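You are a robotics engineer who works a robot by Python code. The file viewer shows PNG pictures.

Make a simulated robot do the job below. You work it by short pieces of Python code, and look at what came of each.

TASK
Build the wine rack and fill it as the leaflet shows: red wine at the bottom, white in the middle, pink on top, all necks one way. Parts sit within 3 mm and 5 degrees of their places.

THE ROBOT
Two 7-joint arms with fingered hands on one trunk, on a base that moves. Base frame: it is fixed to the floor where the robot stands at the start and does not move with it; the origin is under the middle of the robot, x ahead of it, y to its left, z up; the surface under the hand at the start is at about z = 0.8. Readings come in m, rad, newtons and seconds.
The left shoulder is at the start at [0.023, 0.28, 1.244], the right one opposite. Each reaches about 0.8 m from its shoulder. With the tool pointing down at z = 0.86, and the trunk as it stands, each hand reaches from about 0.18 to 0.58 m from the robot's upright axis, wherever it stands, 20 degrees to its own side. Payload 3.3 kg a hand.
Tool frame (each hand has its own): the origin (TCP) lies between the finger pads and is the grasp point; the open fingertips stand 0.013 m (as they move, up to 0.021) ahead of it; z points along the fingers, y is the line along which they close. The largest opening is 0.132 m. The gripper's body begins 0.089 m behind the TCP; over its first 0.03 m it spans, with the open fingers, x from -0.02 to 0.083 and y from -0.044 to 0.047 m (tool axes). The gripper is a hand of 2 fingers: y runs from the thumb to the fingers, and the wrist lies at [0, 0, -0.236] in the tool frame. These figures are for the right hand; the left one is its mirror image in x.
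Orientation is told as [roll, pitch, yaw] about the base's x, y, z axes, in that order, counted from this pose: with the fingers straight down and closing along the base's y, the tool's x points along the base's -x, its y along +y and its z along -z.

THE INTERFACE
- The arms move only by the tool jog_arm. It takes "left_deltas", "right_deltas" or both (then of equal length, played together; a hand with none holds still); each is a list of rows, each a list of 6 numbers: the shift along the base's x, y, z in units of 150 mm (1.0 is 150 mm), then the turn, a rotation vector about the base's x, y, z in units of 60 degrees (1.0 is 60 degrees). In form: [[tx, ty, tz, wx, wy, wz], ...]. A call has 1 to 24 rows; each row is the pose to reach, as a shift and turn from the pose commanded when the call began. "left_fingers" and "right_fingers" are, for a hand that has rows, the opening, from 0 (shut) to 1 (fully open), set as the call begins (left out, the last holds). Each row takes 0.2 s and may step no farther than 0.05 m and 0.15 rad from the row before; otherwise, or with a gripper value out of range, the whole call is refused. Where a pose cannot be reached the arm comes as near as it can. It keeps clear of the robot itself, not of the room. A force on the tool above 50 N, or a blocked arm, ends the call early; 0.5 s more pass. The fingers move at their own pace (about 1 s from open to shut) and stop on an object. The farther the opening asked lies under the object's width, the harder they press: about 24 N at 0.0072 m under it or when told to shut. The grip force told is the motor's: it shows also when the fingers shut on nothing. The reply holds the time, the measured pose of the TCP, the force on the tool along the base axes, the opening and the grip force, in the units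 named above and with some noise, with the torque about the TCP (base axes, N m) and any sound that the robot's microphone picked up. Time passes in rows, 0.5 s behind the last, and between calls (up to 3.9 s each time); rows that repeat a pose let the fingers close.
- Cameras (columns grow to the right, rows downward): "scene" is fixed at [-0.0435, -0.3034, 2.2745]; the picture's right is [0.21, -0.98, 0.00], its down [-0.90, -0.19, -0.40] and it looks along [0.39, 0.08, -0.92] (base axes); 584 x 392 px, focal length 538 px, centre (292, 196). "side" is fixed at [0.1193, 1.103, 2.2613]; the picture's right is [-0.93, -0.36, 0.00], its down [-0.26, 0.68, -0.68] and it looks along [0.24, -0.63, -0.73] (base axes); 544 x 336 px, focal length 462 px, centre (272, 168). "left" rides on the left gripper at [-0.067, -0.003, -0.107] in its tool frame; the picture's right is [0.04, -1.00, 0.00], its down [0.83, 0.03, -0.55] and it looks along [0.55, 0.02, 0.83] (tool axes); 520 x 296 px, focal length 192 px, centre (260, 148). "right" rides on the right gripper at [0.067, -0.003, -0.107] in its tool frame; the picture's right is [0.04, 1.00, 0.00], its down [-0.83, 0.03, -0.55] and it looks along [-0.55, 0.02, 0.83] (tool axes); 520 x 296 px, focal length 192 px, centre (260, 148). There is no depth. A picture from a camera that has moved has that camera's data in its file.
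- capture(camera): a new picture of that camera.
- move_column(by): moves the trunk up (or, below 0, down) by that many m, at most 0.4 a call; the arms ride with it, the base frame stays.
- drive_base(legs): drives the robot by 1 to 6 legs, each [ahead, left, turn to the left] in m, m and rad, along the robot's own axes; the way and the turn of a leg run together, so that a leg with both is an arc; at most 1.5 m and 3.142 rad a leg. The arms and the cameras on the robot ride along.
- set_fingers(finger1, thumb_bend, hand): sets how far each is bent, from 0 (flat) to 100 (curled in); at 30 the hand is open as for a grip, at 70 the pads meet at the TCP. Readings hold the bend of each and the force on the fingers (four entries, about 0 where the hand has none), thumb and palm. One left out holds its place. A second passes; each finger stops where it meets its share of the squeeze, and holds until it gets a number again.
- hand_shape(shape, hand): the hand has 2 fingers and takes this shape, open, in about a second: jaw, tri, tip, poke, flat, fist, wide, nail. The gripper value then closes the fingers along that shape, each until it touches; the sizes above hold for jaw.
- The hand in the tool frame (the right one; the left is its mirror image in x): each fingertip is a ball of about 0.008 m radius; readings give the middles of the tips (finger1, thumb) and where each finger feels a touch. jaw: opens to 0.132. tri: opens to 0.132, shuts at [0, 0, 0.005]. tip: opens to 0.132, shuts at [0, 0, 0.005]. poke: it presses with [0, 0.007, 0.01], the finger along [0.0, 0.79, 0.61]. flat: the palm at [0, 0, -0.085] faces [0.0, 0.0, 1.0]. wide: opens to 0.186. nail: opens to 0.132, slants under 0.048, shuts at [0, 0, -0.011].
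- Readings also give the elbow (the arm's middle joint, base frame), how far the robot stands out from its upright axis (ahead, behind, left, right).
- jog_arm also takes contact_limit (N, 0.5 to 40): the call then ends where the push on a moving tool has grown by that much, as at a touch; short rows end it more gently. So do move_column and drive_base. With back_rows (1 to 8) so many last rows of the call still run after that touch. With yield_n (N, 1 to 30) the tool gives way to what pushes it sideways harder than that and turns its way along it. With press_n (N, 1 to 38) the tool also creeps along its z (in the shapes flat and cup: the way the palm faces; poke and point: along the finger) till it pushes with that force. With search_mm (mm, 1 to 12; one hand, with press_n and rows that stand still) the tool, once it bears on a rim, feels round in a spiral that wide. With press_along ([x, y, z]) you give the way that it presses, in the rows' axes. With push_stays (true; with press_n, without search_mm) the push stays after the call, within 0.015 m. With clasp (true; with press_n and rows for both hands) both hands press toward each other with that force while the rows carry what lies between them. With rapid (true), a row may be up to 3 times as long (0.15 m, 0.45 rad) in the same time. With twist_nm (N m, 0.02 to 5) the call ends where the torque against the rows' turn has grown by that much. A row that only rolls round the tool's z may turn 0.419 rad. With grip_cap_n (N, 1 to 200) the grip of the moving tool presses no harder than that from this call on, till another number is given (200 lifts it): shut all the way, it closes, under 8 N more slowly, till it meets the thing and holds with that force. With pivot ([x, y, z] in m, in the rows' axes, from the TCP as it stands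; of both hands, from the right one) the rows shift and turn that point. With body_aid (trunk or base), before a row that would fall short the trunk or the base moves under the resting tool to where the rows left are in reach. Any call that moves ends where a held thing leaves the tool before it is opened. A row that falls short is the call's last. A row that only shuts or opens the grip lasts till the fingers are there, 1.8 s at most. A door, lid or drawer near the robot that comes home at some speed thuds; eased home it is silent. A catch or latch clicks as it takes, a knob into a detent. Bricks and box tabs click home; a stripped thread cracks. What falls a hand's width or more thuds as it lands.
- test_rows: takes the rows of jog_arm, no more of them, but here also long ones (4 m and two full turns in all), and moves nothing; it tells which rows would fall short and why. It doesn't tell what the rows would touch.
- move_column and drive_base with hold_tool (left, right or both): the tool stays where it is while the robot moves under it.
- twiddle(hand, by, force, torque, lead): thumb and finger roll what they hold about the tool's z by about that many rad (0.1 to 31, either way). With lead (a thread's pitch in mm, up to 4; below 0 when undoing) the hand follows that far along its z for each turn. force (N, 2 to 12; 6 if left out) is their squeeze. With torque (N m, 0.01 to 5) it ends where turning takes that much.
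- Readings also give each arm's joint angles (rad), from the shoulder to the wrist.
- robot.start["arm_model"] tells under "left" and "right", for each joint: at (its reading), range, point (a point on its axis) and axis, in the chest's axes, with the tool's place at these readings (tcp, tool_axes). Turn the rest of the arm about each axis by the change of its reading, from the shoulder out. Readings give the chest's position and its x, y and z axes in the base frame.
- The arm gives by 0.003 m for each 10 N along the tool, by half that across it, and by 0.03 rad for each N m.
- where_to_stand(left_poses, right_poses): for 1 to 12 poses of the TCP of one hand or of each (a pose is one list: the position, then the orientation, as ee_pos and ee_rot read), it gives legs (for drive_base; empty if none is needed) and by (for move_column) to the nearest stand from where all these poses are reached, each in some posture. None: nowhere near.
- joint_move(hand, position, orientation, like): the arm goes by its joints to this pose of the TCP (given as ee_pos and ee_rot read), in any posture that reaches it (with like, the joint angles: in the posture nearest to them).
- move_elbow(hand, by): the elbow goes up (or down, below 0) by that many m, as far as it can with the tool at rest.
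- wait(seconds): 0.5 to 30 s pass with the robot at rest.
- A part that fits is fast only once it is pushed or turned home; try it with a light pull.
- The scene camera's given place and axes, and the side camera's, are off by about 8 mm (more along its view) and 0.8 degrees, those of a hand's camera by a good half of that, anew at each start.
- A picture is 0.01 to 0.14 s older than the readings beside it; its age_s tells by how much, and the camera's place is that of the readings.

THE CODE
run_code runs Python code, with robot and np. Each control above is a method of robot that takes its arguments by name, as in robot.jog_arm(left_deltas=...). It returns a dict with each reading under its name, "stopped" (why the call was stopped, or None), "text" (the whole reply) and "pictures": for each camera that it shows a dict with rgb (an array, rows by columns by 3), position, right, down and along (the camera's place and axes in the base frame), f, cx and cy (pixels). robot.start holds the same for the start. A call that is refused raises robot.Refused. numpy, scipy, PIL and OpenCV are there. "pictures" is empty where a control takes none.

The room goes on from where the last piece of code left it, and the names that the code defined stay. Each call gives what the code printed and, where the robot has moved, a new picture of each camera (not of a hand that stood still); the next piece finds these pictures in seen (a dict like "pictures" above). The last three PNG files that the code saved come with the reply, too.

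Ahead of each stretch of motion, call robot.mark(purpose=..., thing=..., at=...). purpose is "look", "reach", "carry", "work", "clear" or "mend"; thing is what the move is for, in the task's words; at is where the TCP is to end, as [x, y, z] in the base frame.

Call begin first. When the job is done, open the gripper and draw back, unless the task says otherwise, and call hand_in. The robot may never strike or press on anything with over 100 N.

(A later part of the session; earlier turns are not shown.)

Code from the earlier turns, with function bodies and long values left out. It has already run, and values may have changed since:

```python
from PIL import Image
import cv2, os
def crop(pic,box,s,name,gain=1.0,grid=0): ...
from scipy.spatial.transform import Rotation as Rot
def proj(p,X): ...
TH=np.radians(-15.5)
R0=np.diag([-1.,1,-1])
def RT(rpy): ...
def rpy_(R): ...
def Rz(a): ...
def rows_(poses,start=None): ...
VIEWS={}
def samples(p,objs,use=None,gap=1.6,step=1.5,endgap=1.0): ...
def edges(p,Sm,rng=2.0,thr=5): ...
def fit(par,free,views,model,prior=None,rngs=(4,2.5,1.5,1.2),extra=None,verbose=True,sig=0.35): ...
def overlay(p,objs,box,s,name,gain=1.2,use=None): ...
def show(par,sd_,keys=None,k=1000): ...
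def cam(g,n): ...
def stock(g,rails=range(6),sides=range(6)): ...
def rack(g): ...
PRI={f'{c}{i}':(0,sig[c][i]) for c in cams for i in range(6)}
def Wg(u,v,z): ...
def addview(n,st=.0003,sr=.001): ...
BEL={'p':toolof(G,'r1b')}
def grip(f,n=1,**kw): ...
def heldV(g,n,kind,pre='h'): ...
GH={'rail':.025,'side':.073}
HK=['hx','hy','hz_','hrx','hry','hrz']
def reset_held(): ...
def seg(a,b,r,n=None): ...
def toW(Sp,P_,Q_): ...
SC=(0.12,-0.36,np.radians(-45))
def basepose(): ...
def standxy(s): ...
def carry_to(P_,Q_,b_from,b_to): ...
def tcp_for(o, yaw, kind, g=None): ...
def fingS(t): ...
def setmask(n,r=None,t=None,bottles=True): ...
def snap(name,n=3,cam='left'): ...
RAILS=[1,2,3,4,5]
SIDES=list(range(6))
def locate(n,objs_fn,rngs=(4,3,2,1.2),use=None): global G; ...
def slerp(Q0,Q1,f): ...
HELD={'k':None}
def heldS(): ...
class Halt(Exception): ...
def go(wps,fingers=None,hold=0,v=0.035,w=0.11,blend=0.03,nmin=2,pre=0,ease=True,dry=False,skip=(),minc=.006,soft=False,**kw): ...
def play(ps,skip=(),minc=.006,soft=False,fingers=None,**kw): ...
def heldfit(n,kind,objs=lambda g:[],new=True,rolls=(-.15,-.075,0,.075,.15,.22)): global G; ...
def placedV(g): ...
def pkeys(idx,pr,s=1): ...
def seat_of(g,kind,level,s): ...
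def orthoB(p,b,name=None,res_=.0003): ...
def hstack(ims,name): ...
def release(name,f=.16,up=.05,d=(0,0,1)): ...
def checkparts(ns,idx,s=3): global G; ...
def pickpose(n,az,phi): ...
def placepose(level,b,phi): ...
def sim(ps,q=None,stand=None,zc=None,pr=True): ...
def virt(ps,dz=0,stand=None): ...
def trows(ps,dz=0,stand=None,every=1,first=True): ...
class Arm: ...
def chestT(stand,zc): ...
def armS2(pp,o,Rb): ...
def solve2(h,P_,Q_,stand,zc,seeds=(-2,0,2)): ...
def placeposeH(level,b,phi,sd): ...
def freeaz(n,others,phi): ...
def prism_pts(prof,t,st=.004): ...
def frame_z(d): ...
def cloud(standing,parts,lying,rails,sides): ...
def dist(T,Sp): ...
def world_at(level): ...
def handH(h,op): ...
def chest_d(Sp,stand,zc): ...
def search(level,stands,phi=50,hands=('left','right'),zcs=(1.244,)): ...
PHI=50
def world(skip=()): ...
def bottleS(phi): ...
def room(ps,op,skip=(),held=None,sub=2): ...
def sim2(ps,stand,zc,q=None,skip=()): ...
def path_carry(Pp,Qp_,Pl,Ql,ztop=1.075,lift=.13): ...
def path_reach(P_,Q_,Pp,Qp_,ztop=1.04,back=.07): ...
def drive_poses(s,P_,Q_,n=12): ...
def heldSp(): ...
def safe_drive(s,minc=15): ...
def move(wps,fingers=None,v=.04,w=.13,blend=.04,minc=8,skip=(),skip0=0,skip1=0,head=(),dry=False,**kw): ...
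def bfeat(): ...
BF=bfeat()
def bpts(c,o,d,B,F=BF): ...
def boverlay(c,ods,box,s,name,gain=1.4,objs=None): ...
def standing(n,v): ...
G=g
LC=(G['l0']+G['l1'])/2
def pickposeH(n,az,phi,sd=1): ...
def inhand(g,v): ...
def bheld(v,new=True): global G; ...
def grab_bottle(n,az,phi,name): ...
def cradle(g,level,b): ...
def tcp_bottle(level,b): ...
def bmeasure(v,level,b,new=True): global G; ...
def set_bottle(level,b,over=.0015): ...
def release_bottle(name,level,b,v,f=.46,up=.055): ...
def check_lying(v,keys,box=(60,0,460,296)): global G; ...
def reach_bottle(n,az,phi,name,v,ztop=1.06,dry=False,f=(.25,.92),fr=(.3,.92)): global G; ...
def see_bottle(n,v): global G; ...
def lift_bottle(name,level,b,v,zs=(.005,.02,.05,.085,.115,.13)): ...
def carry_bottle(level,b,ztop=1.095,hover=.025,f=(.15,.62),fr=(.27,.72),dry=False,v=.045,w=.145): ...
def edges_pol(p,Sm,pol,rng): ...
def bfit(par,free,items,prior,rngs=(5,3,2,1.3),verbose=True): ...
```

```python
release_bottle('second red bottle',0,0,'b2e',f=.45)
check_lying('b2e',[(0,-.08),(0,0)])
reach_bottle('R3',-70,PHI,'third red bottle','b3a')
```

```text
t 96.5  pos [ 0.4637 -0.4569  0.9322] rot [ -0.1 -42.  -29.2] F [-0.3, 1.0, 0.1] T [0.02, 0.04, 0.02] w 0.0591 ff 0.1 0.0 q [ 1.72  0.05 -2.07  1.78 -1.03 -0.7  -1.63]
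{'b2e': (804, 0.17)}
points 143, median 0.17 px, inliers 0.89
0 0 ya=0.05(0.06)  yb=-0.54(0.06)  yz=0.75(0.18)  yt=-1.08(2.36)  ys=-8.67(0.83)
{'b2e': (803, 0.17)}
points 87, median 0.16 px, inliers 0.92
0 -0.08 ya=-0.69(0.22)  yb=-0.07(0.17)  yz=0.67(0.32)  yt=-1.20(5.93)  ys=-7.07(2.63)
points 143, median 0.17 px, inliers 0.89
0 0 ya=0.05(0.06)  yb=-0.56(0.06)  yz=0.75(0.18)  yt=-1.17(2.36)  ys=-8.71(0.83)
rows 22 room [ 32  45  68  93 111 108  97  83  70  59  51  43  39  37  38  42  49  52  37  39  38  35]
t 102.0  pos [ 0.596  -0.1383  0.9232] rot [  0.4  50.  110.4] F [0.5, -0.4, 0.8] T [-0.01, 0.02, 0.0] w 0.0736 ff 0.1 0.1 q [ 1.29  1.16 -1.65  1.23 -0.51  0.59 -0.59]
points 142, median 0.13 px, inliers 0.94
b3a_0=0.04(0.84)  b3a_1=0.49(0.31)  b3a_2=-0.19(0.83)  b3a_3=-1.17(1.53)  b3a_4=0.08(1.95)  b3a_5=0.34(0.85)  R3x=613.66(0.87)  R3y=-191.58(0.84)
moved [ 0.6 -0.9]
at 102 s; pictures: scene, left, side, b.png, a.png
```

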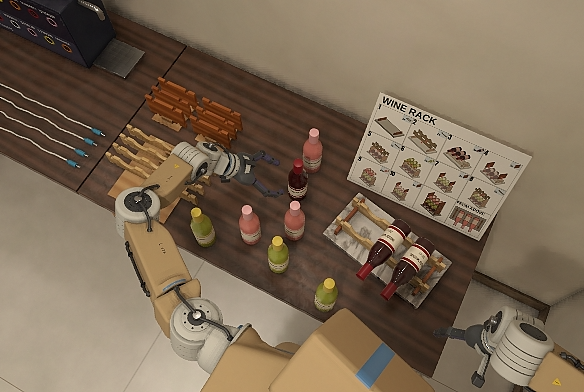

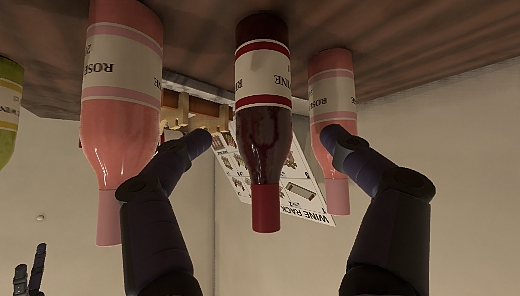

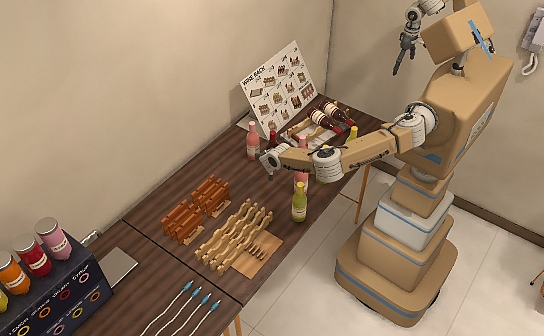

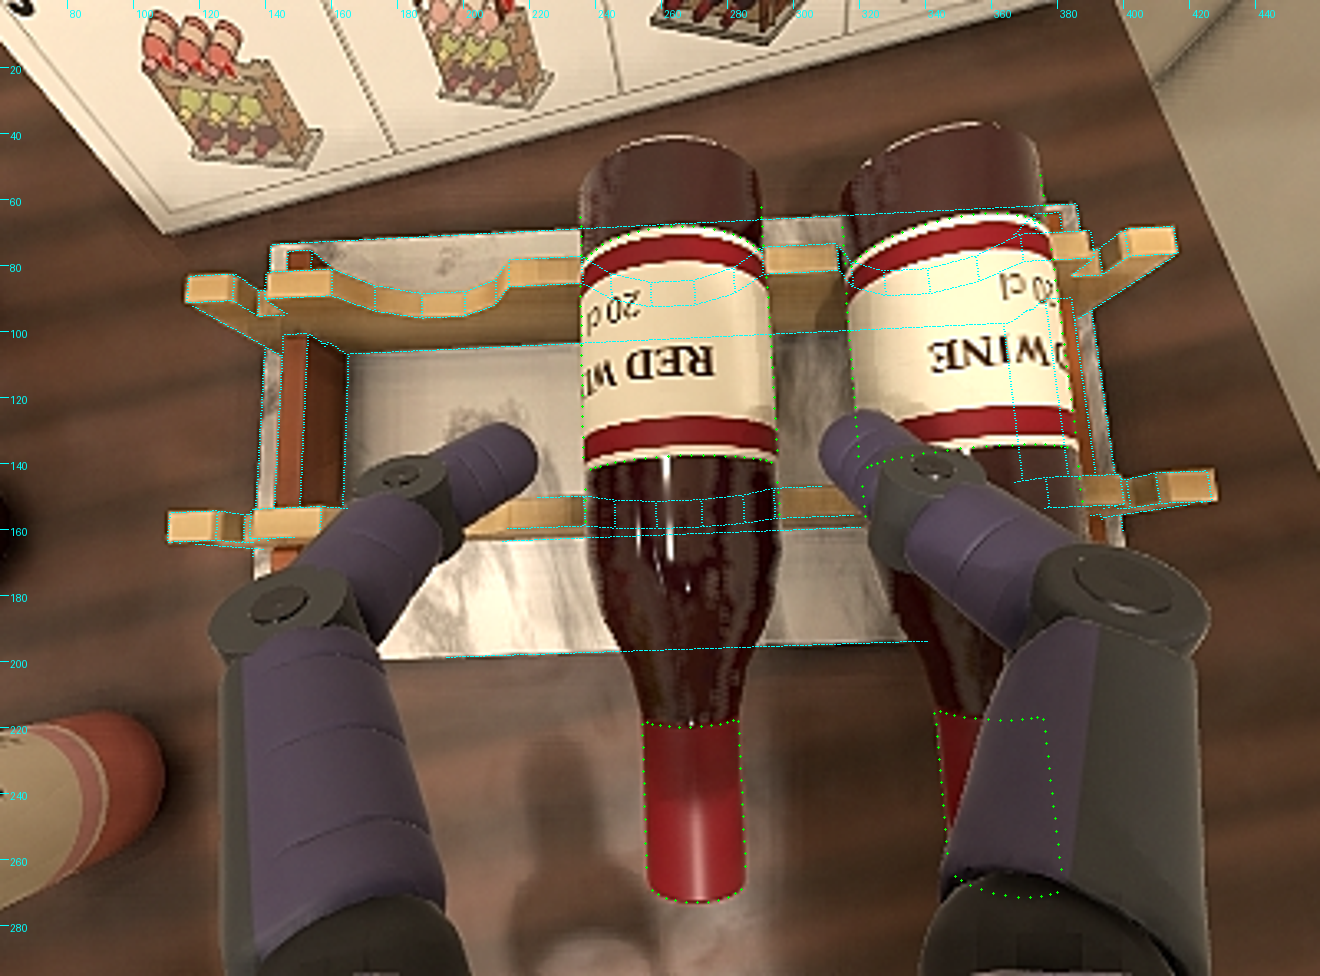

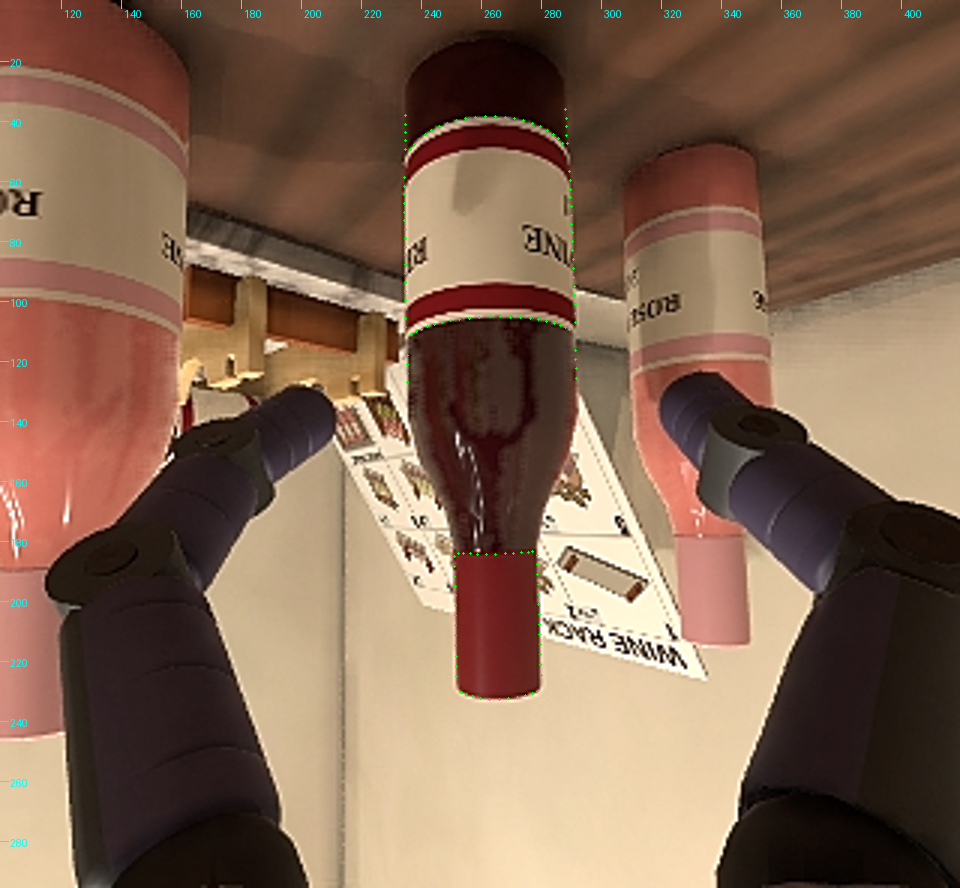

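```python
BR=.0285
r=grab_bottle('R3',-70,PHI,'third red bottle')
lift_bottle('third red bottle',0,.08,'b3b')
r=carry_bottle(0,.08,ztop=1.06,f=(.25,.7))
bmeasure('b3c',0,.08)
```

```text
rows 6 room [43 37 33 31 28 27]
t 103.7  pos [ 0.6112 -0.1899  0.8786] rot [ -0.1  50.  109.9] F [0.2, 1.2, 0.0] T [0.03, -0.02, 0.01] w 0.0736 ff 0.0 0.0 q [ 1.19  0.97 -1.64  1.09 -0.42  0.55 -0.57]
t 105.5  pos [ 0.6117 -0.1899  0.8787] rot [ -0.2  50.  109.7] F [1.7, -0.1, -0.1] T [0.01, -0.01, -0.01] w 0.0494 ff 21.1 22.5 q [ 1.19  0.98 -1.64  1.1  -0.42  0.55 -0.57]
[[0.0, 0.0273, 0.0049], [-0.0001, -0.0274, 0.0041]] [[0.0004, 0.0306, 0.0045], [0.0002, -0.034, 0.0033]]
t 107.2  pos [ 0.6133 -0.1894  1.0101] rot [ -0.1  50.  110. ] F [-0.2, 0.1, -4.2] T [0.02, 0.0, 0.03] w 0.0492 ff 22.1 21.9 q [ 1.5   1.12 -1.57  1.34 -0.74  0.48 -0.49]
points 109, median 0.14 px, inliers 0.92
kx=-0.14(0.06)  ky=-0.45(0.04)  kz=4.48(0.10)  kt=-2.17(2.02)  ks=0.08(0.87)
rows 21 room [52 55 56 57 57 59 62 64 64 66 69 74 79 83 81 79 80 69 47 24 12]
t 111.8  pos [ 0.5134 -0.3952  0.9063] rot [ -0.3 -40.  -29. ] F [0.5, -0.4, -4.0] T [0.0, 0.0, 0.03] w 0.0488 ff 22.8 22.7 q [ 1.71  0.3  -2.17  1.79 -0.76 -0.66 -1.95]
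points 109, median 0.15 px, inliers 0.90
kx=0.17(0.06)  ky=-0.26(0.05)  kz=4.79(0.10)  kt=-9.57(2.00)  ks=0.18(0.93)
{'b3c': (323, 0.18)}
b3c_0=-0.32(0.30)  b3c_1=0.82(0.39)  b3c_2=0.59(0.21)  b3c_3=-1.52(1.65)  b3c_4=-2.29(1.38)  b3c_5=-0.98(0.69)
bottle off (a,b,z mm) at the label [-1.33 -1.56 24.56] lean mrad [0.1 9.4 9.4]
at 112 s; pictures: scene, left, side, a.png
```

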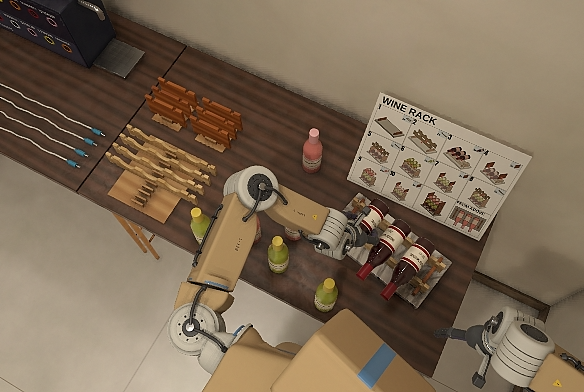

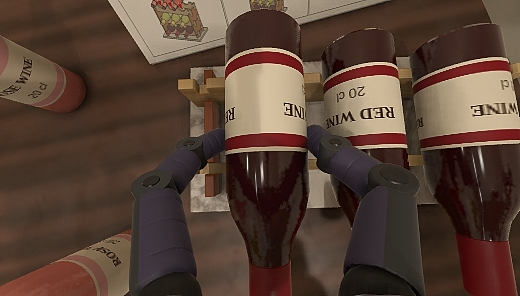

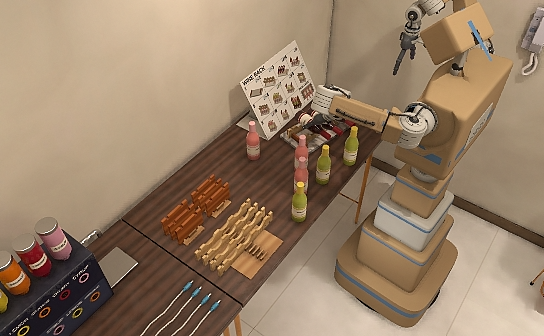

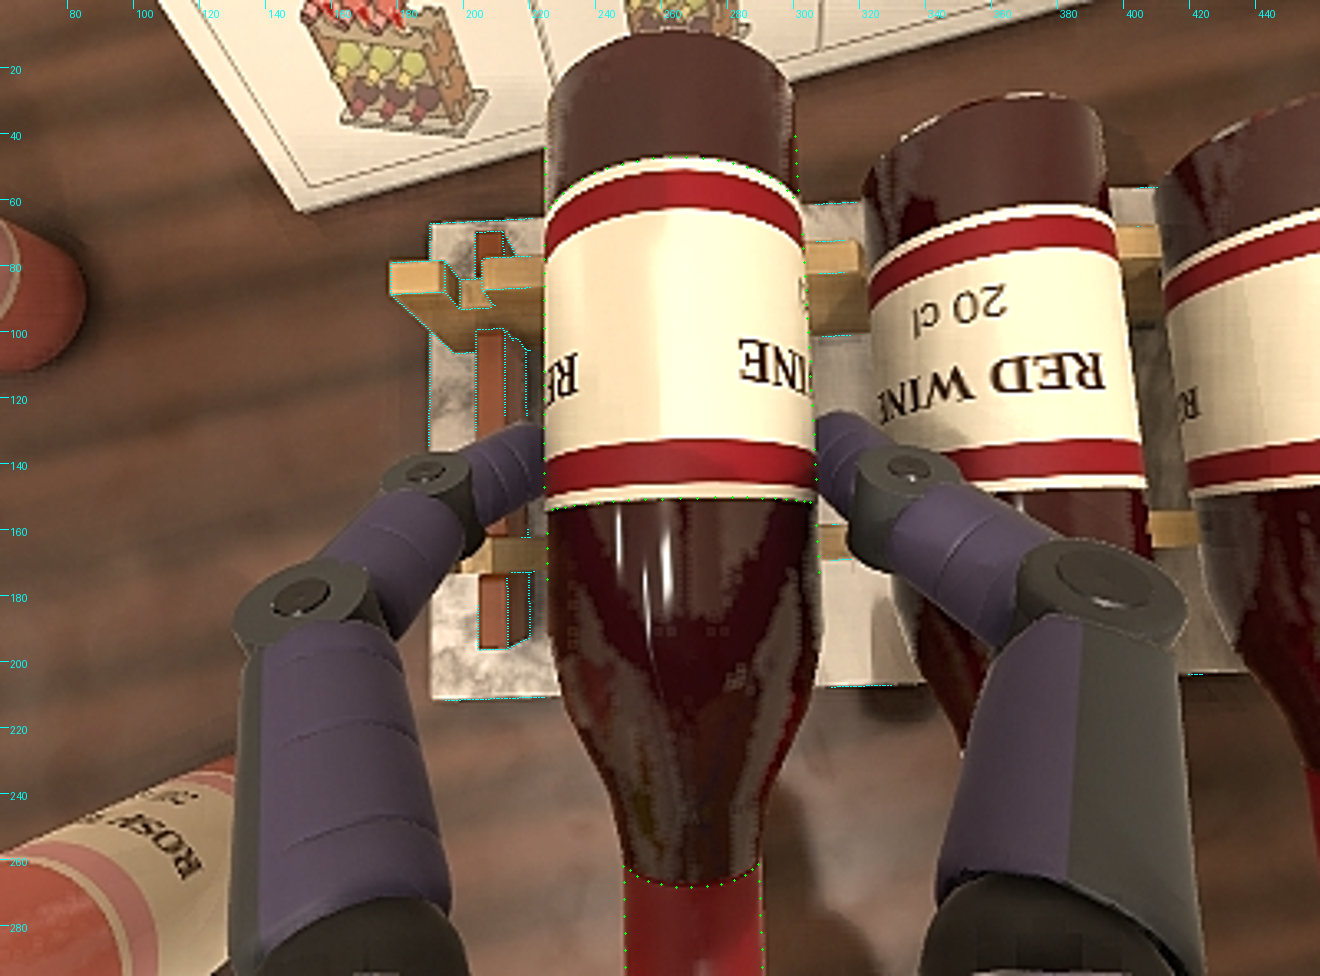

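```python
def finish_bottle(name,level,b,v):
    r=set_bottle(level,b,over=.0016)
    bmeasure(v+'d',level,b)
    c,o,d=inhand(G,v+'d');o0,d0=cradle(G,level,b);e=Rz(G['ba']).T@(o+d*LC-o0-d0*LC)
    if r['left_ft_force'][2]<-2.2 and e[2]>.0015 or abs(e[0])>.0012 or abs(e[2])>.002: raise Halt('look')
    release_bottle(name,level,b,v+'e',f=.45)
finish_bottle('third red bottle',0,.08,'b3')
check_lying('b3e',[(0,.08),(0,0),(0,-.08)],box=(120,0,520,296))
os.remove('a.png')
```

```text
t 113.9  pos [ 0.5157 -0.3957  0.883 ] rot [  0.2 -40.8 -28.8] F [0.5, 0.7, 0.7] T [0.02, 0.01, 0.0] w 0.0488 ff 23.1 22.8 q [ 1.6   0.3  -2.15  1.73 -0.7  -0.73 -2.04]
points 108, median 0.17 px, inliers 0.83
kx=0.01(0.06)  ky=-0.26(0.05)  kz=4.55(0.12)  kt=-8.65(2.20)  ks=-0.22(0.96)
{'b3d': (399, 0.19)}
b3d_0=1.11(0.27)  b3d_1=1.21(0.35)  b3d_2=-0.15(0.17)  b3d_3=-1.43(1.61)  b3d_4=-1.31(1.48)  b3d_5=0.62(0.74)
bottle off (a,b,z mm) at the label [ 0.61 -0.53  0.1 ] lean mrad [ 0.   2.3 -3.2]
t 117.6  pos [ 0.5006 -0.3865  0.9336] rot [  0.2 -40.8 -28.9] F [0.5, -0.1, -0.3] T [0.01, 0.0, 0.02] w 0.0585 ff 0.0 0.0 q [ 1.72  0.35 -2.07  1.9  -0.91 -0.71 -1.87]
{'b3e': (436, 0.19)}
points 141, median 0.18 px, inliers 0.88
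0 0.08 ya=0.49(0.06)  yb=-0.15(0.07)  yz=0.30(0.18)  yt=0.24(2.40)  ys=-2.00(0.88)
{'b3e': (434, 0.19)}
points 141, median 0.19 px, inliers 0.88
0 0.08 ya=0.51(0.06)  yb=-0.14(0.07)  yz=0.29(0.18)  yt=0.35(2.40)  ys=-1.96(0.88)
points 86, median 0.13 px, inliers 0.92
0 0 ya=0.08(0.21)  yb=0.00(0.17)  yz=0.08(0.31)  yt=-1.33(5.92)  ys=0.53(2.43)
points 133, median 0.17 px, inliers 0.91
0 -0.08 ya=-0.69(0.06)  yb=0.89(0.17)  yz=0.12(0.17)  yt=0.10(2.33)  ys=-5.11(2.31)
at 118 s; pictures: scene, left, side, b.png
```

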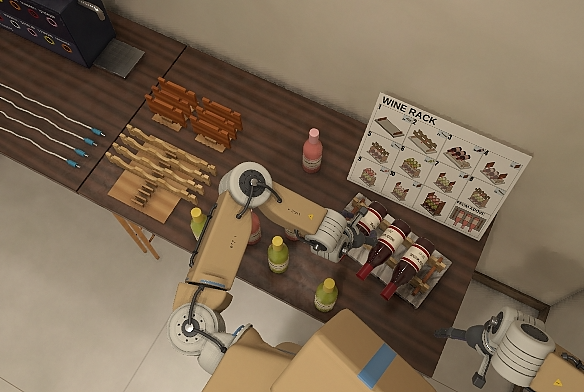

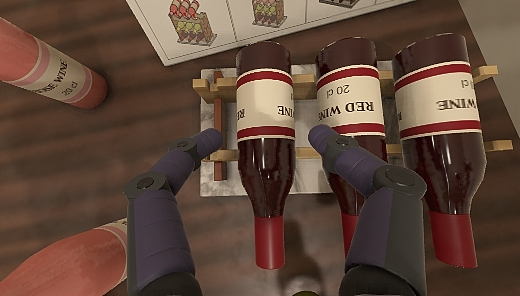

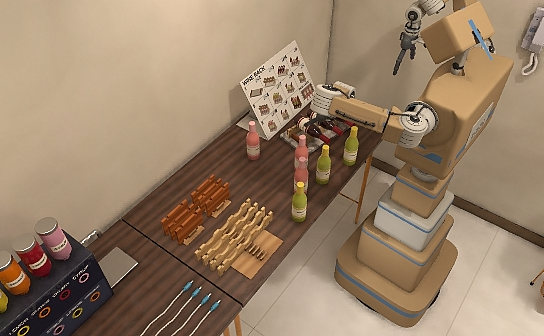

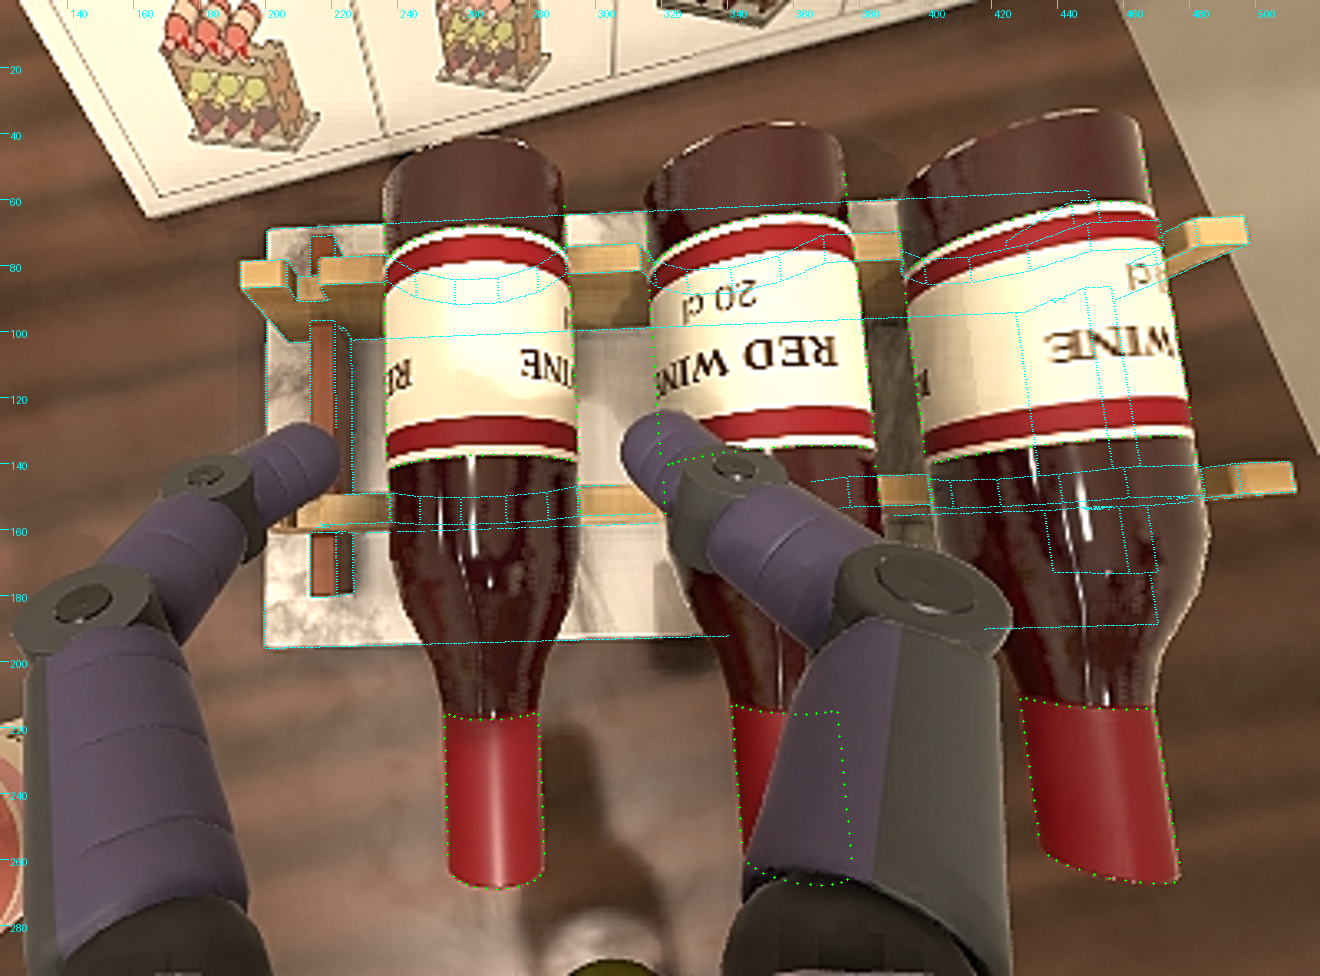

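```python
GH['side']=.078;LEAN=.12
def sidepos(i): return Wg(G['su']+(i%3)*G['sp'],G['sAv' if i<3 else 'sBv'],G['hz'])
def sidegrasp(i):
    Q_=RT([0,0,G['th']+np.pi/2])@Rot.from_rotvec([-LEAN,0,0]).as_matrix()
    return sidepos(i)+[0,0,GH['side']]-Q_@[0,-.0005,.005],Q_
def sidestand(i): return (.12+(.02 if i%3==2 else 0),(G['sAv' if i<3 else 'sBv'])-.26,np.radians(-45))
Pg,Qg=sidegrasp(3);print('tool z in table axes',Rz(TH).T@Qg[:,2],np.degrees(rpy_(Qg)))
T=cloud([],[],[],[],[4]);Sp=toW(fingS(.0157),Pg,Qg);print('finger room to the next board',dist(T,Sp))
Ph,Qh=carry_to(np.r_[Pg[:2],1.05],Qg,standxy(sidestand(3)),basepose());P_,Q_=BEL['p']
wp=[(P_+(Ph-P_)*[.25,.25,1],slerp(Q_,Qh,.3)),(Ph,Qh)]
ps=move(wp,fingers=.125,dry=True,v=.044,w=.145)
G.update(hx=0,hy=0,hz_=.004,hrx=LEAN,hry=0,hrz=0)
for s in(1,-1):
    seat,yaw=seat_of(G,'side',0,s);P1,Q1=tcp_for(seat,yaw,'side');print(s,seat,np.degrees(yaw),np.degrees(rpy_(Q1)))
    a=virt([(np.r_[Pg[:2],1.05],Qg),(Pg,Qg),(Pg+[0,0,.1],Qg)],0,sidestand(3));b=virt([(np.r_[P1[:2],1.115],Q1),(P1,Q1)],0,SC)
    mid=((a[-1][0]+b[0][0])/2,slerp(a[-1][1],b[0][1],.5))
    print(robot.test_rows(left_deltas=rows_(wp+a+[mid]+b,BEL['p']))['text'].split('\n')[0])
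```

```text
tool z in table axes [-0.1197 -0.0002 -0.9928] [ 6.8755  0.     74.5753]
finger room to the next board -0.002978518770199427
rows 18 room [30 42 55 50 46 41 37 37 39 51 46 39 40 41 46 57 62 59]
every row is in reach
left fingertips at the last pose, as now bent (base frame): [[0.451, -0.007, 1.048], [0.524, 0.007, 1.041]]
1 [ 0.5598 -0.3568  0.8464] -28.544553651828608 [  6.8755   0.     -28.5446]
every row is in reach
-1 [ 0.4314 -0.5944  0.8463] -28.54507547061978 [  6.8755   0.     -28.5451]
every row is in reach
at 118 s; pictures: scene, side
```

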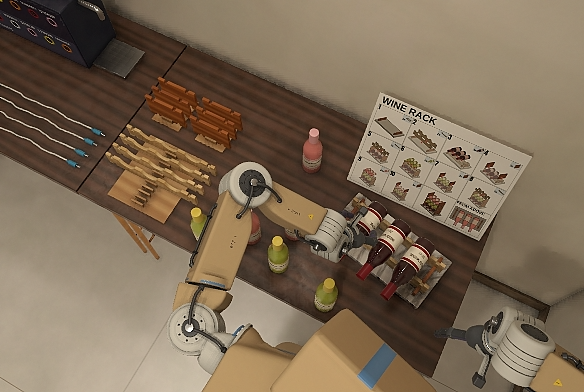

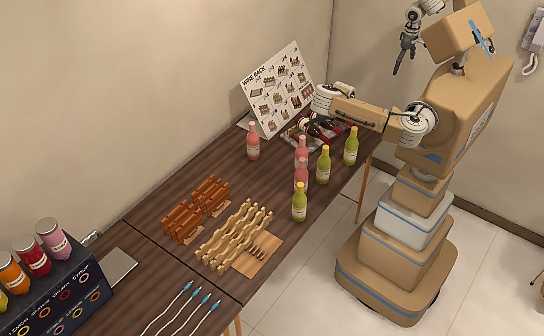

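```python
def sidegrasp(i):
    Q_=RT([0,0,G['th']+np.pi/2])@Rot.from_rotvec([LEAN,0,0]).as_matrix()
    return sidepos(i)+[0,0,GH['side']]-Q_@[0,-.0005,.005],Q_
Pg,Qg=sidegrasp(3);print('tool z in table axes',Rz(TH).T@Qg[:,2])
T=cloud([],[],[],[],[4]);print('finger room to the next board',dist(T,toW(fingS(.0157),Pg,Qg)))
def to_side(i,name,zc=1.05,f=.25,first=None):
    Pg,Qg=sidegrasp(i);robot.mark(purpose='reach',thing=name,at=Pg.tolist())
    Ph,Qh=carry_to(np.r_[Pg[:2],zc],Qg,standxy(sidestand(i)),basepose());P_,Q_=BEL['p']
    r=move(first or [(P_+(Ph-P_)*[f,f,1],slerp(Q_,Qh,.3)),(Ph,Qh)],fingers=.125,v=.044,w=.145,skip0=1)
    r=safe_drive(sidestand(i))
    side_hover(i)
def side_hover(i):
    Pg,Qg=sidegrasp(i)
    r=move([(Pg+[0,0,.034],Qg)],v=.036)
    n=f's{i}a';locate(n,lambda g:stock(g,RAILS,SIDES));print('off',Rz(G['th']).T@(BEL['p'][0]-Pg),np.degrees(rpy_(BEL['p'][1])))
    overlay(cam(G,n),stock(G,RAILS,SIDES),(100,0,460,296),3.5,'a.png')
to_side(3,'first side board')
```

```text
tool z in table axes [ 0.1197  0.0002 -0.9928]
finger room to the next board 0.0028933693242838374
rows 18 room [30 43 53 48 46 39 34 33 35 46 42 33 33 34 38 50 56 52]
t 122.2  pos [ 0.4866 -0.0002  1.0484] rot [ -7.    0.1 100.8] F [0.2, -0.5, -0.3] T [0.03, -0.01, 0.0] w 0.0156 ff 0.0 0.1 q [ 2.48  1.14 -2.37  1.77 -1.49  0.23 -0.54]
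drive room 69 144
t 125.0  pos [0.733  0.101  1.0496] rot [-7.3 -0.1 74.8] F [0.1, 0.0, 0.7] T [0.0, 0.0, 0.01] w 0.0156 ff 0.1 0.0 q [ 2.48  1.13 -2.36  1.77 -1.48  0.23 -0.53]
base off [-0.      0.0032  0.0004]
rows 6 room [128 101  73  46  25  17]
t 126.8  pos [0.7319 0.1053 0.9199] rot [-6.9 -0.1 74.7] F [0.1, 0.5, 0.4] T [0.01, 0.01, 0.03] w 0.0156 ff 0.0 0.1 q [ 2.06  1.21 -2.3   1.77 -1.2  -0.   -0.53]
{'s3a': (1900, 0.17)}
s3a_0=-0.39(0.07)  s3a_1=0.02(0.07)  s3a_2=1.41(0.06)  s3a_3=0.41(0.38)  s3a_4=-1.26(0.33)  s3a_5=0.71(0.20)
off [-0.0012  0.0014  0.0329] [-6.8538  0.032  74.8179]
at 127 s; pictures: scene, right, left, side, a.png
```

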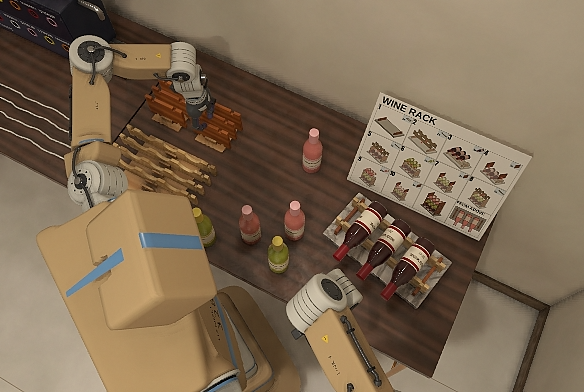

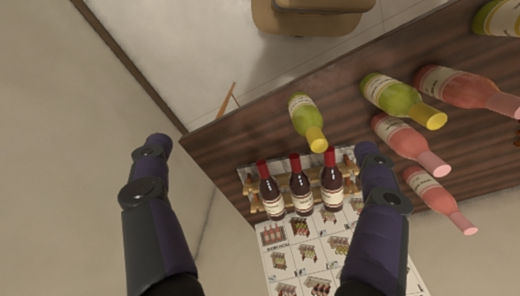

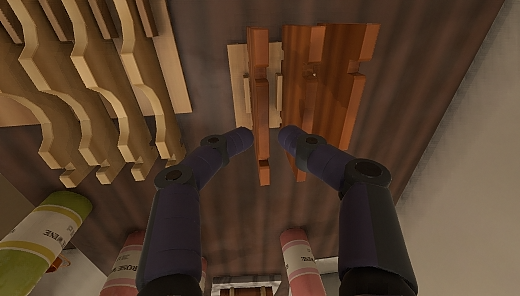

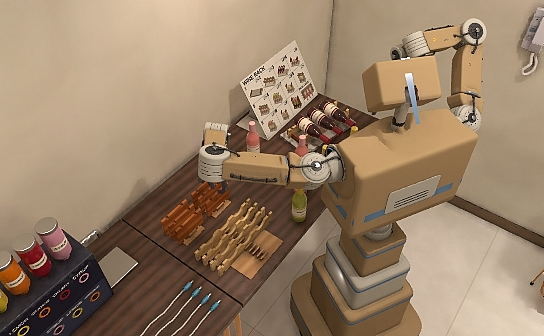

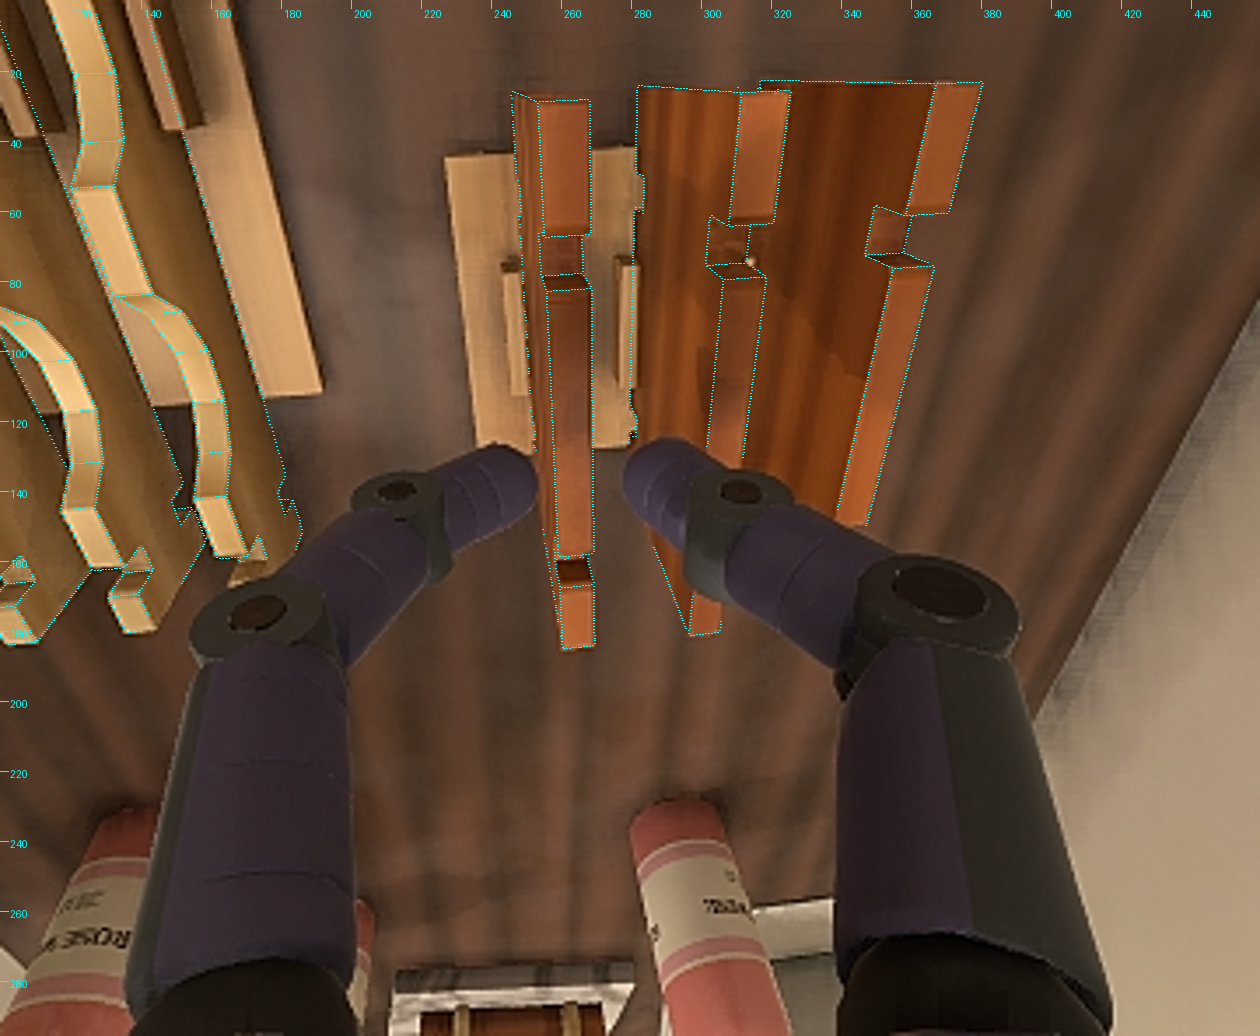

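```python
GH['side']=.0765
def heldS():
    k=HELD['k']
    if k=='bottle': return HELD['S']
    if k is None: return np.zeros((0,4))
    R=Rot.from_rotvec([G['hrx'],G['hry'],G['hrz']]).as_matrix()@R0;o=np.array([G['hx'],G['hy'],G['hz_']]);L,H=(.150,.05) if k=='rail' else (.06,.088)
    Sp=np.concatenate([seg([-L,0,z-GH[k]],[L,0,z-GH[k]],.0055) for z in np.linspace(.005,H-.005,3 if k=='rail' else 5)]);return toW(Sp,o,R)
def grab_side(i,name,level,s):
    Pg,Qg=sidegrasp(i)
    r=go([(Pg+[0,0,.022],Qg),(Pg,Qg)],v=0.009,blend=0.004,contact_limit=5)
    r=grip(0.0);print(r.get('left_touch'));SIDES.remove(i);HELD['k']='side';reset_held();G.update(hz_=.004,hrx=-LEAN)
    seat,yaw=seat_of(G,'side',level,s);robot.mark(purpose='carry',thing=name,at=tcp_for(seat,yaw,'side')[0].tolist())
    P_,Q_=BEL['p'];r=play([(P_+[0,0,z],Q_) for z in(.004,.014,.035,.065,.092,.105)],minc=-1)
    heldfit(f's{i}b','side',rolls=(-.2,-.16,-.12,-.08,-.04,0))
grab_side(3,'first side board',0,1)
```

```text
t 128.8  pos [0.7327 0.1029 0.8858] rot [-6.8 -0.1 74.1] F [0.5, 0.2, -0.3] T [-0.01, -0.02, 0.0] w 0.0156 ff 0.1 0.0 q [ 1.81  1.22 -2.13  1.72 -1.16 -0.07 -0.58]
t 130.1  pos [0.7329 0.1028 0.8856] rot [-6.6 -0.1 74.1] F [-1.1, 0.2, -0.5] T [0.02, 0.07, -0.03] w 0.0048 ff 23.0 22.4 q [ 1.81  1.22 -2.13  1.71 -1.15 -0.07 -0.58]
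[[-0.0003, 0.0064, 0.0045], [0.0, -0.0027, 0.0028]]
t 131.8  pos [0.734  0.1036 0.9916] rot [-6.8  0.  74.1] F [0.5, 0.0, -1.5] T [0.02, 0.02, -0.03] w 0.0047 ff 22.5 22.4 q [ 2.15  1.23 -2.12  1.78 -1.46  0.07 -0.55]
score 0.67
hx=1.26(0.08)  hy=1.01(0.05)  hz_=6.53(0.16)  hrx=-25.73(5.54)  hry=13.96(3.51)  hrz=-1.08(0.66)
at 132 s; pictures: scene, left, side, a.png
```

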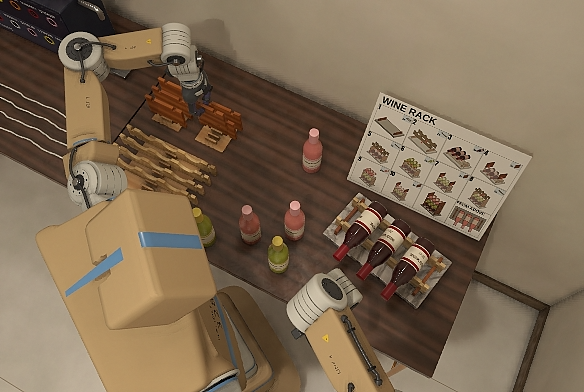

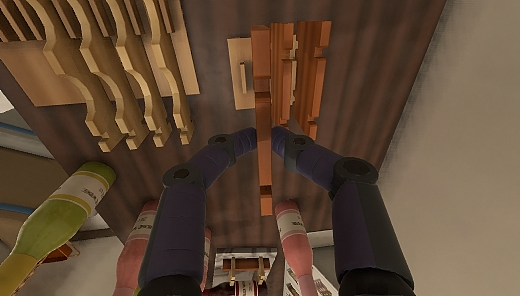

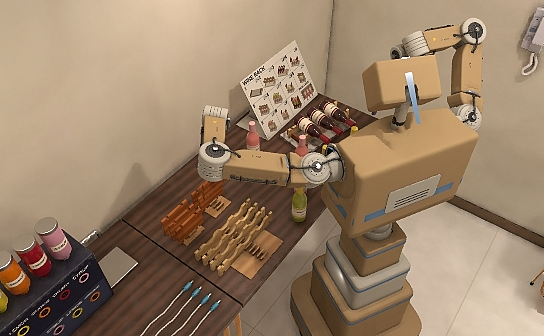

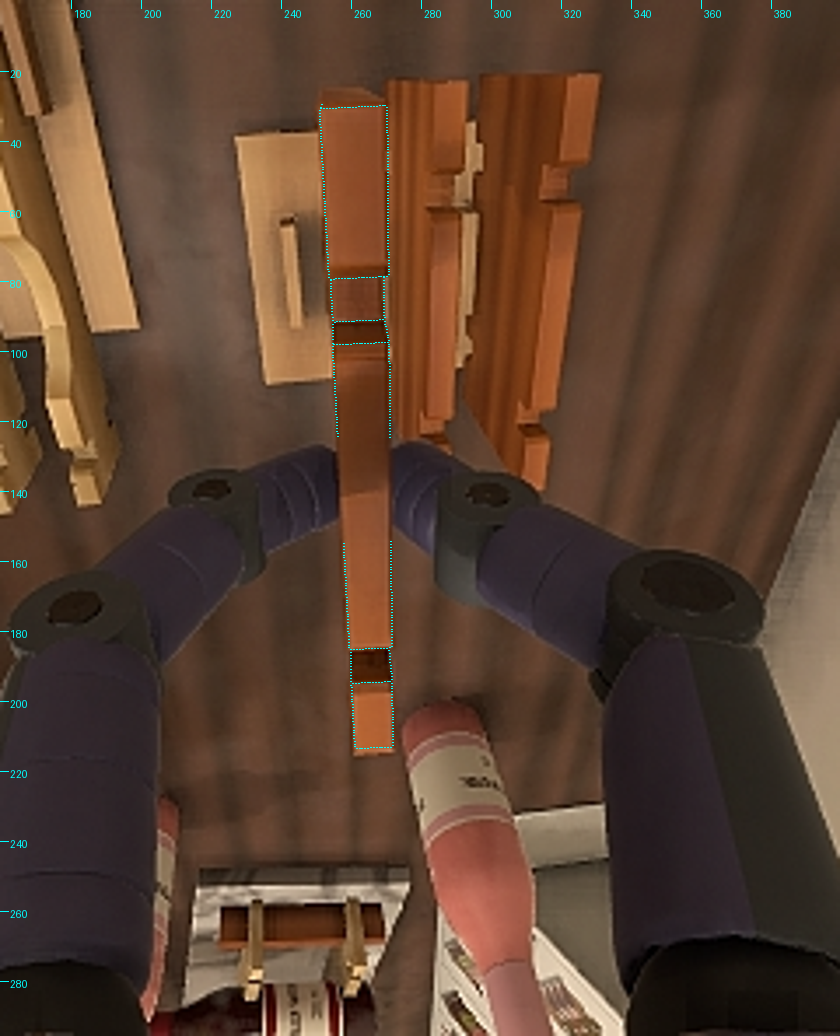

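```python
def heldfit(n,kind,objs=lambda g:[],new=True,rolls=(-.15,-.075,0,.075,.15,.22),pitches=(0,),zs=(.0045,),box=(220,0,310,296),s=4):
    global G
    if new: snap(n)
    addview(n,.001,.003);md=lambda g,v:(cam(g,v),objs(g)+[heldV(g,v,kind)],[len(objs(g))]);out=[]
    pr=dict(PRI);pr.update({k:(v,s_) for k,v,s_ in zip(HK,[0,0,.004,0,0,0],[.004,.003,.004,.3,.1,.1])})
    for rx in rolls:
      for ry in pitches:
        for z in zs:
            g=dict(G);g.update(zip(HK,[0,.001,z,rx,ry,0]))
            try: g,sd_=fit(g,HK,[n],md,pr,rngs=(4,3,2,1.2),verbose=False)
            except Exception as e: continue
            c,ob,use=md(g,n);Sm=samples(c,ob,use,gap=1.2);S2,off,w=edges(c,Sm,1.5)
            key=lambda S_:S_[:,1]*1000+S_[:,2];tot=0
            for k in np.unique(key(Sm)):
                m=key(S2)==k;nk=(key(Sm)==k).sum();tot+=(np.exp(-(off[m]/.5)**2)).sum()/nk*min(nk,10)-.35*min(nk,10)
            out.append((tot,g,sd_))
    out.sort(key=lambda x:-x[0])
    for o in out[:3]: print('%.1f'%o[0],np.round([o[1][k]*1000 for k in HK],1))
    G=out[0][1];overlay(*md(G,n)[:2],box,s,'a.png',1.5)
heldfit('s3b','side',new=False,rolls=(-.05,0),pitches=(-.04,0,.04),zs=(.002,.004,.006),box=(235,10,295,225),s=6)
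a=Image.open('a.png').copy();crop(VIEWS['s3b'],(235,10,295,225),6,'b.png',1.7);hstack([a,Image.open('b.png')],'a.png');os.remove('b.png')
```

```text
60.5 [  1.3   1.    6.5 -24.7  14.   -1.3]
60.4 [  1.3   1.    6.5 -24.8  14.   -1.2]
60.4 [  1.3   1.    6.5 -24.7  14.   -1.2]
at 132 s; pictures: a.png
```

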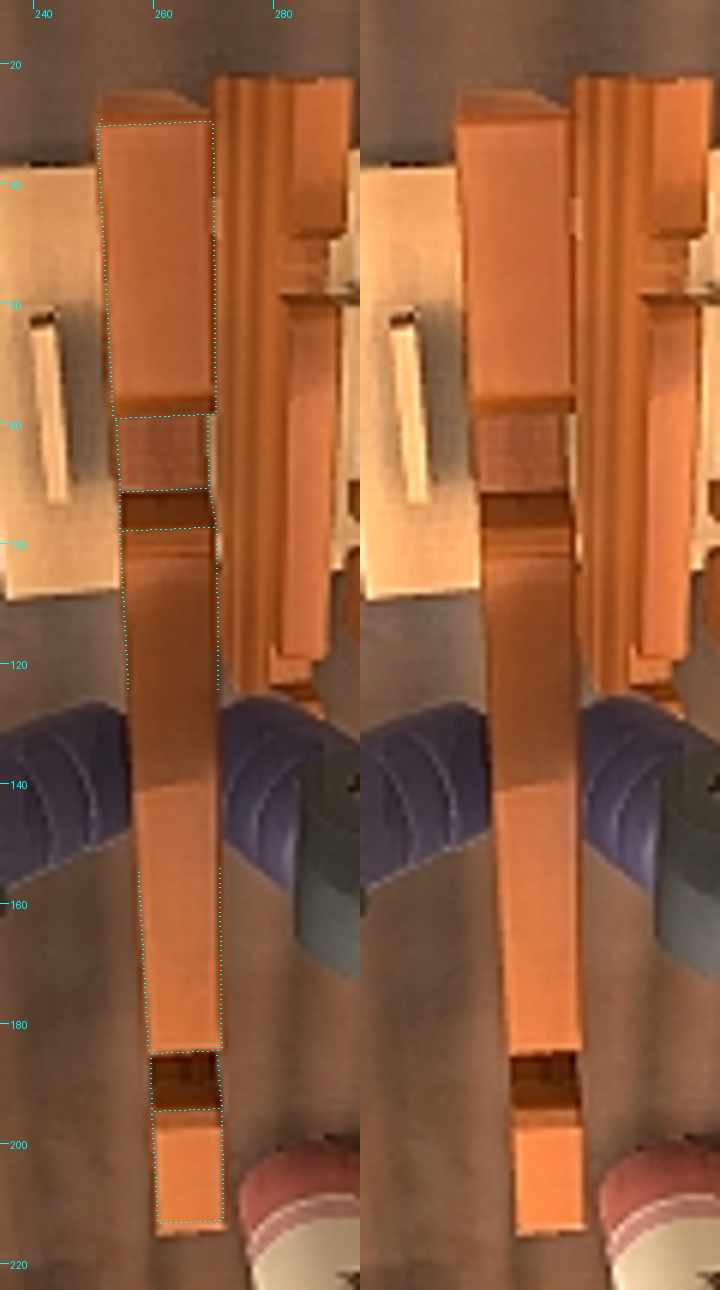

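```python
def notch_b(m,w,d,a,b): return [(m-w-a,0),(m-w,b),(m-w,d),(m+w,d),(m+w,b),(m+w+a,0)]
def notch_t(m,w,d,a,b,H): return [(m+w+a,H),(m+w,H-b),(m+w,H-d),(m-w,H-d),(m-w,H-b),(m-w-a,H)]
def rail_prof(g):
    L,H,c,w,d=g['rL']/2,g['rH'],g['rN']/2,g['rW']/2,g['nD'];a=g['cA'];z0=H-g['cD'];ca,cb=g['ca'],g['cb']
    b=[(-L,0)]+notch_b(-c,w,d,ca,cb)+notch_b(c,w,d,ca,cb)+[(L,0),(L,H)]+notch_t(c,w,d,ca,cb,H)
    for m in (g['cP'],0,-g['cP']): b+=[(m+g['cT'],H),(m+.732*a,z0+.268*a),(m+.268*a,z0),(m-.268*a,z0),(m-.732*a,z0+.268*a),(m-g['cT'],H)]
    return b+notch_t(-c,w,d,ca,cb,H)+[(-L,H)]
def side_prof(g,foot=False):
    L,H,c,w,d=g['sL']/2,g['fH'] if foot else g['sH'],g['sN']/2,g['sW']/2,g['nD'];ca,cb=g['ca'],g['cb']
    b=[(-L,0),(L,0)] if foot else [(-L,0)]+notch_b(-c,w,d,ca,cb)+notch_b(c,w,d,ca,cb)+[(L,0)]
    return b+[(L,H)]+notch_t(c,w,d,ca,cb,H)+notch_t(-c,w,d,ca,cb,H)+[(-L,H)]
G.update(ca=.0015,cb=.002)
ST0={'r1a':(range(6),range(6)),'r1b':(range(6),range(6)),'g1a':(range(1,6),range(6)),'s3a':(range(2,6),range(6))}
def mdc(g,n):
    if n in ST0: return cam(g,n),stock(g,*ST0[n]),None
    if n=='s3b': return cam(g,n),stock(g,range(2,6),[0,1,2,4,5])+[heldV(g,n,'side')],None
    return cam(g,n),rack(g)+placedV(g),None
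G.update(hx=0.,hz_=.0045,hry=0.)
vs=['r1a','r1b','g1a','s3a','s3b','c2c','b1c','b2c'];ks=[f'{n}_{i}' for n in vs for i in range(6)]
dk=['ca','cb','rW','sW','nD','sH','sL','sN','rN','rL','fH'];pr=dict(PRI);pr.update({k:(G[k],.001) for k in dk});pk=pkeys([0,1],pr)
pr.update({k:(v,s_) for k,v,s_ in zip(HK,[0,0,.004,0,0,0],[.004,.003,.004,.3,.1,.1])})
g,sd_=fit(G,ks+dk+HK+pk+['su','sAv','sBv'],vs,mdc,pr,rngs=(3,2,1.5,1.2));show(g,sd_,dk+HK+['su','sAv','sBv'])
a=overlay(*mdc(g,'s3b')[:2],(235,10,345,225),6,'a.png',1.6).copy();b=overlay(*mdc(g,'b2c')[:2],(80,60,170,200),9,'a.png',1.3).copy();hstack([a,b],'a.png')
```

```text
{'r1a': (1993, 0.18), 'r1b': (2001, 0.2), 'g1a': (1837, 0.18), 's3a': (1924, 0.16), 's3b': (1696, 0.14), 'c2c': (1083, 0.18), 'b1c': (1253, 0.15), 'b2c': (776, 0.15)}
ca=1.94(0.04)  cb=1.79(0.05)  rW=9.47(0.08)  sW=9.88(0.05)  nD=12.11(0.05)  sH=87.71(0.07)  sL=129.83(0.08)  sN=76.15(0.06)  rN=270.50(0.08)  rL=310.77(0.11)  fH=28.65(0.08)  hx=1.01(0.08)  hy=1.01(0.05)  hz_=4.37(0.19)  hrx=-27.84(5.07)  hry=9.82(2.96)  hrz=-0.93(0.63)  su=679.76(0.04)  sAv=454.60(0.14)  sBv=294.60(0.05)
at 132 s; pictures: a.png
```

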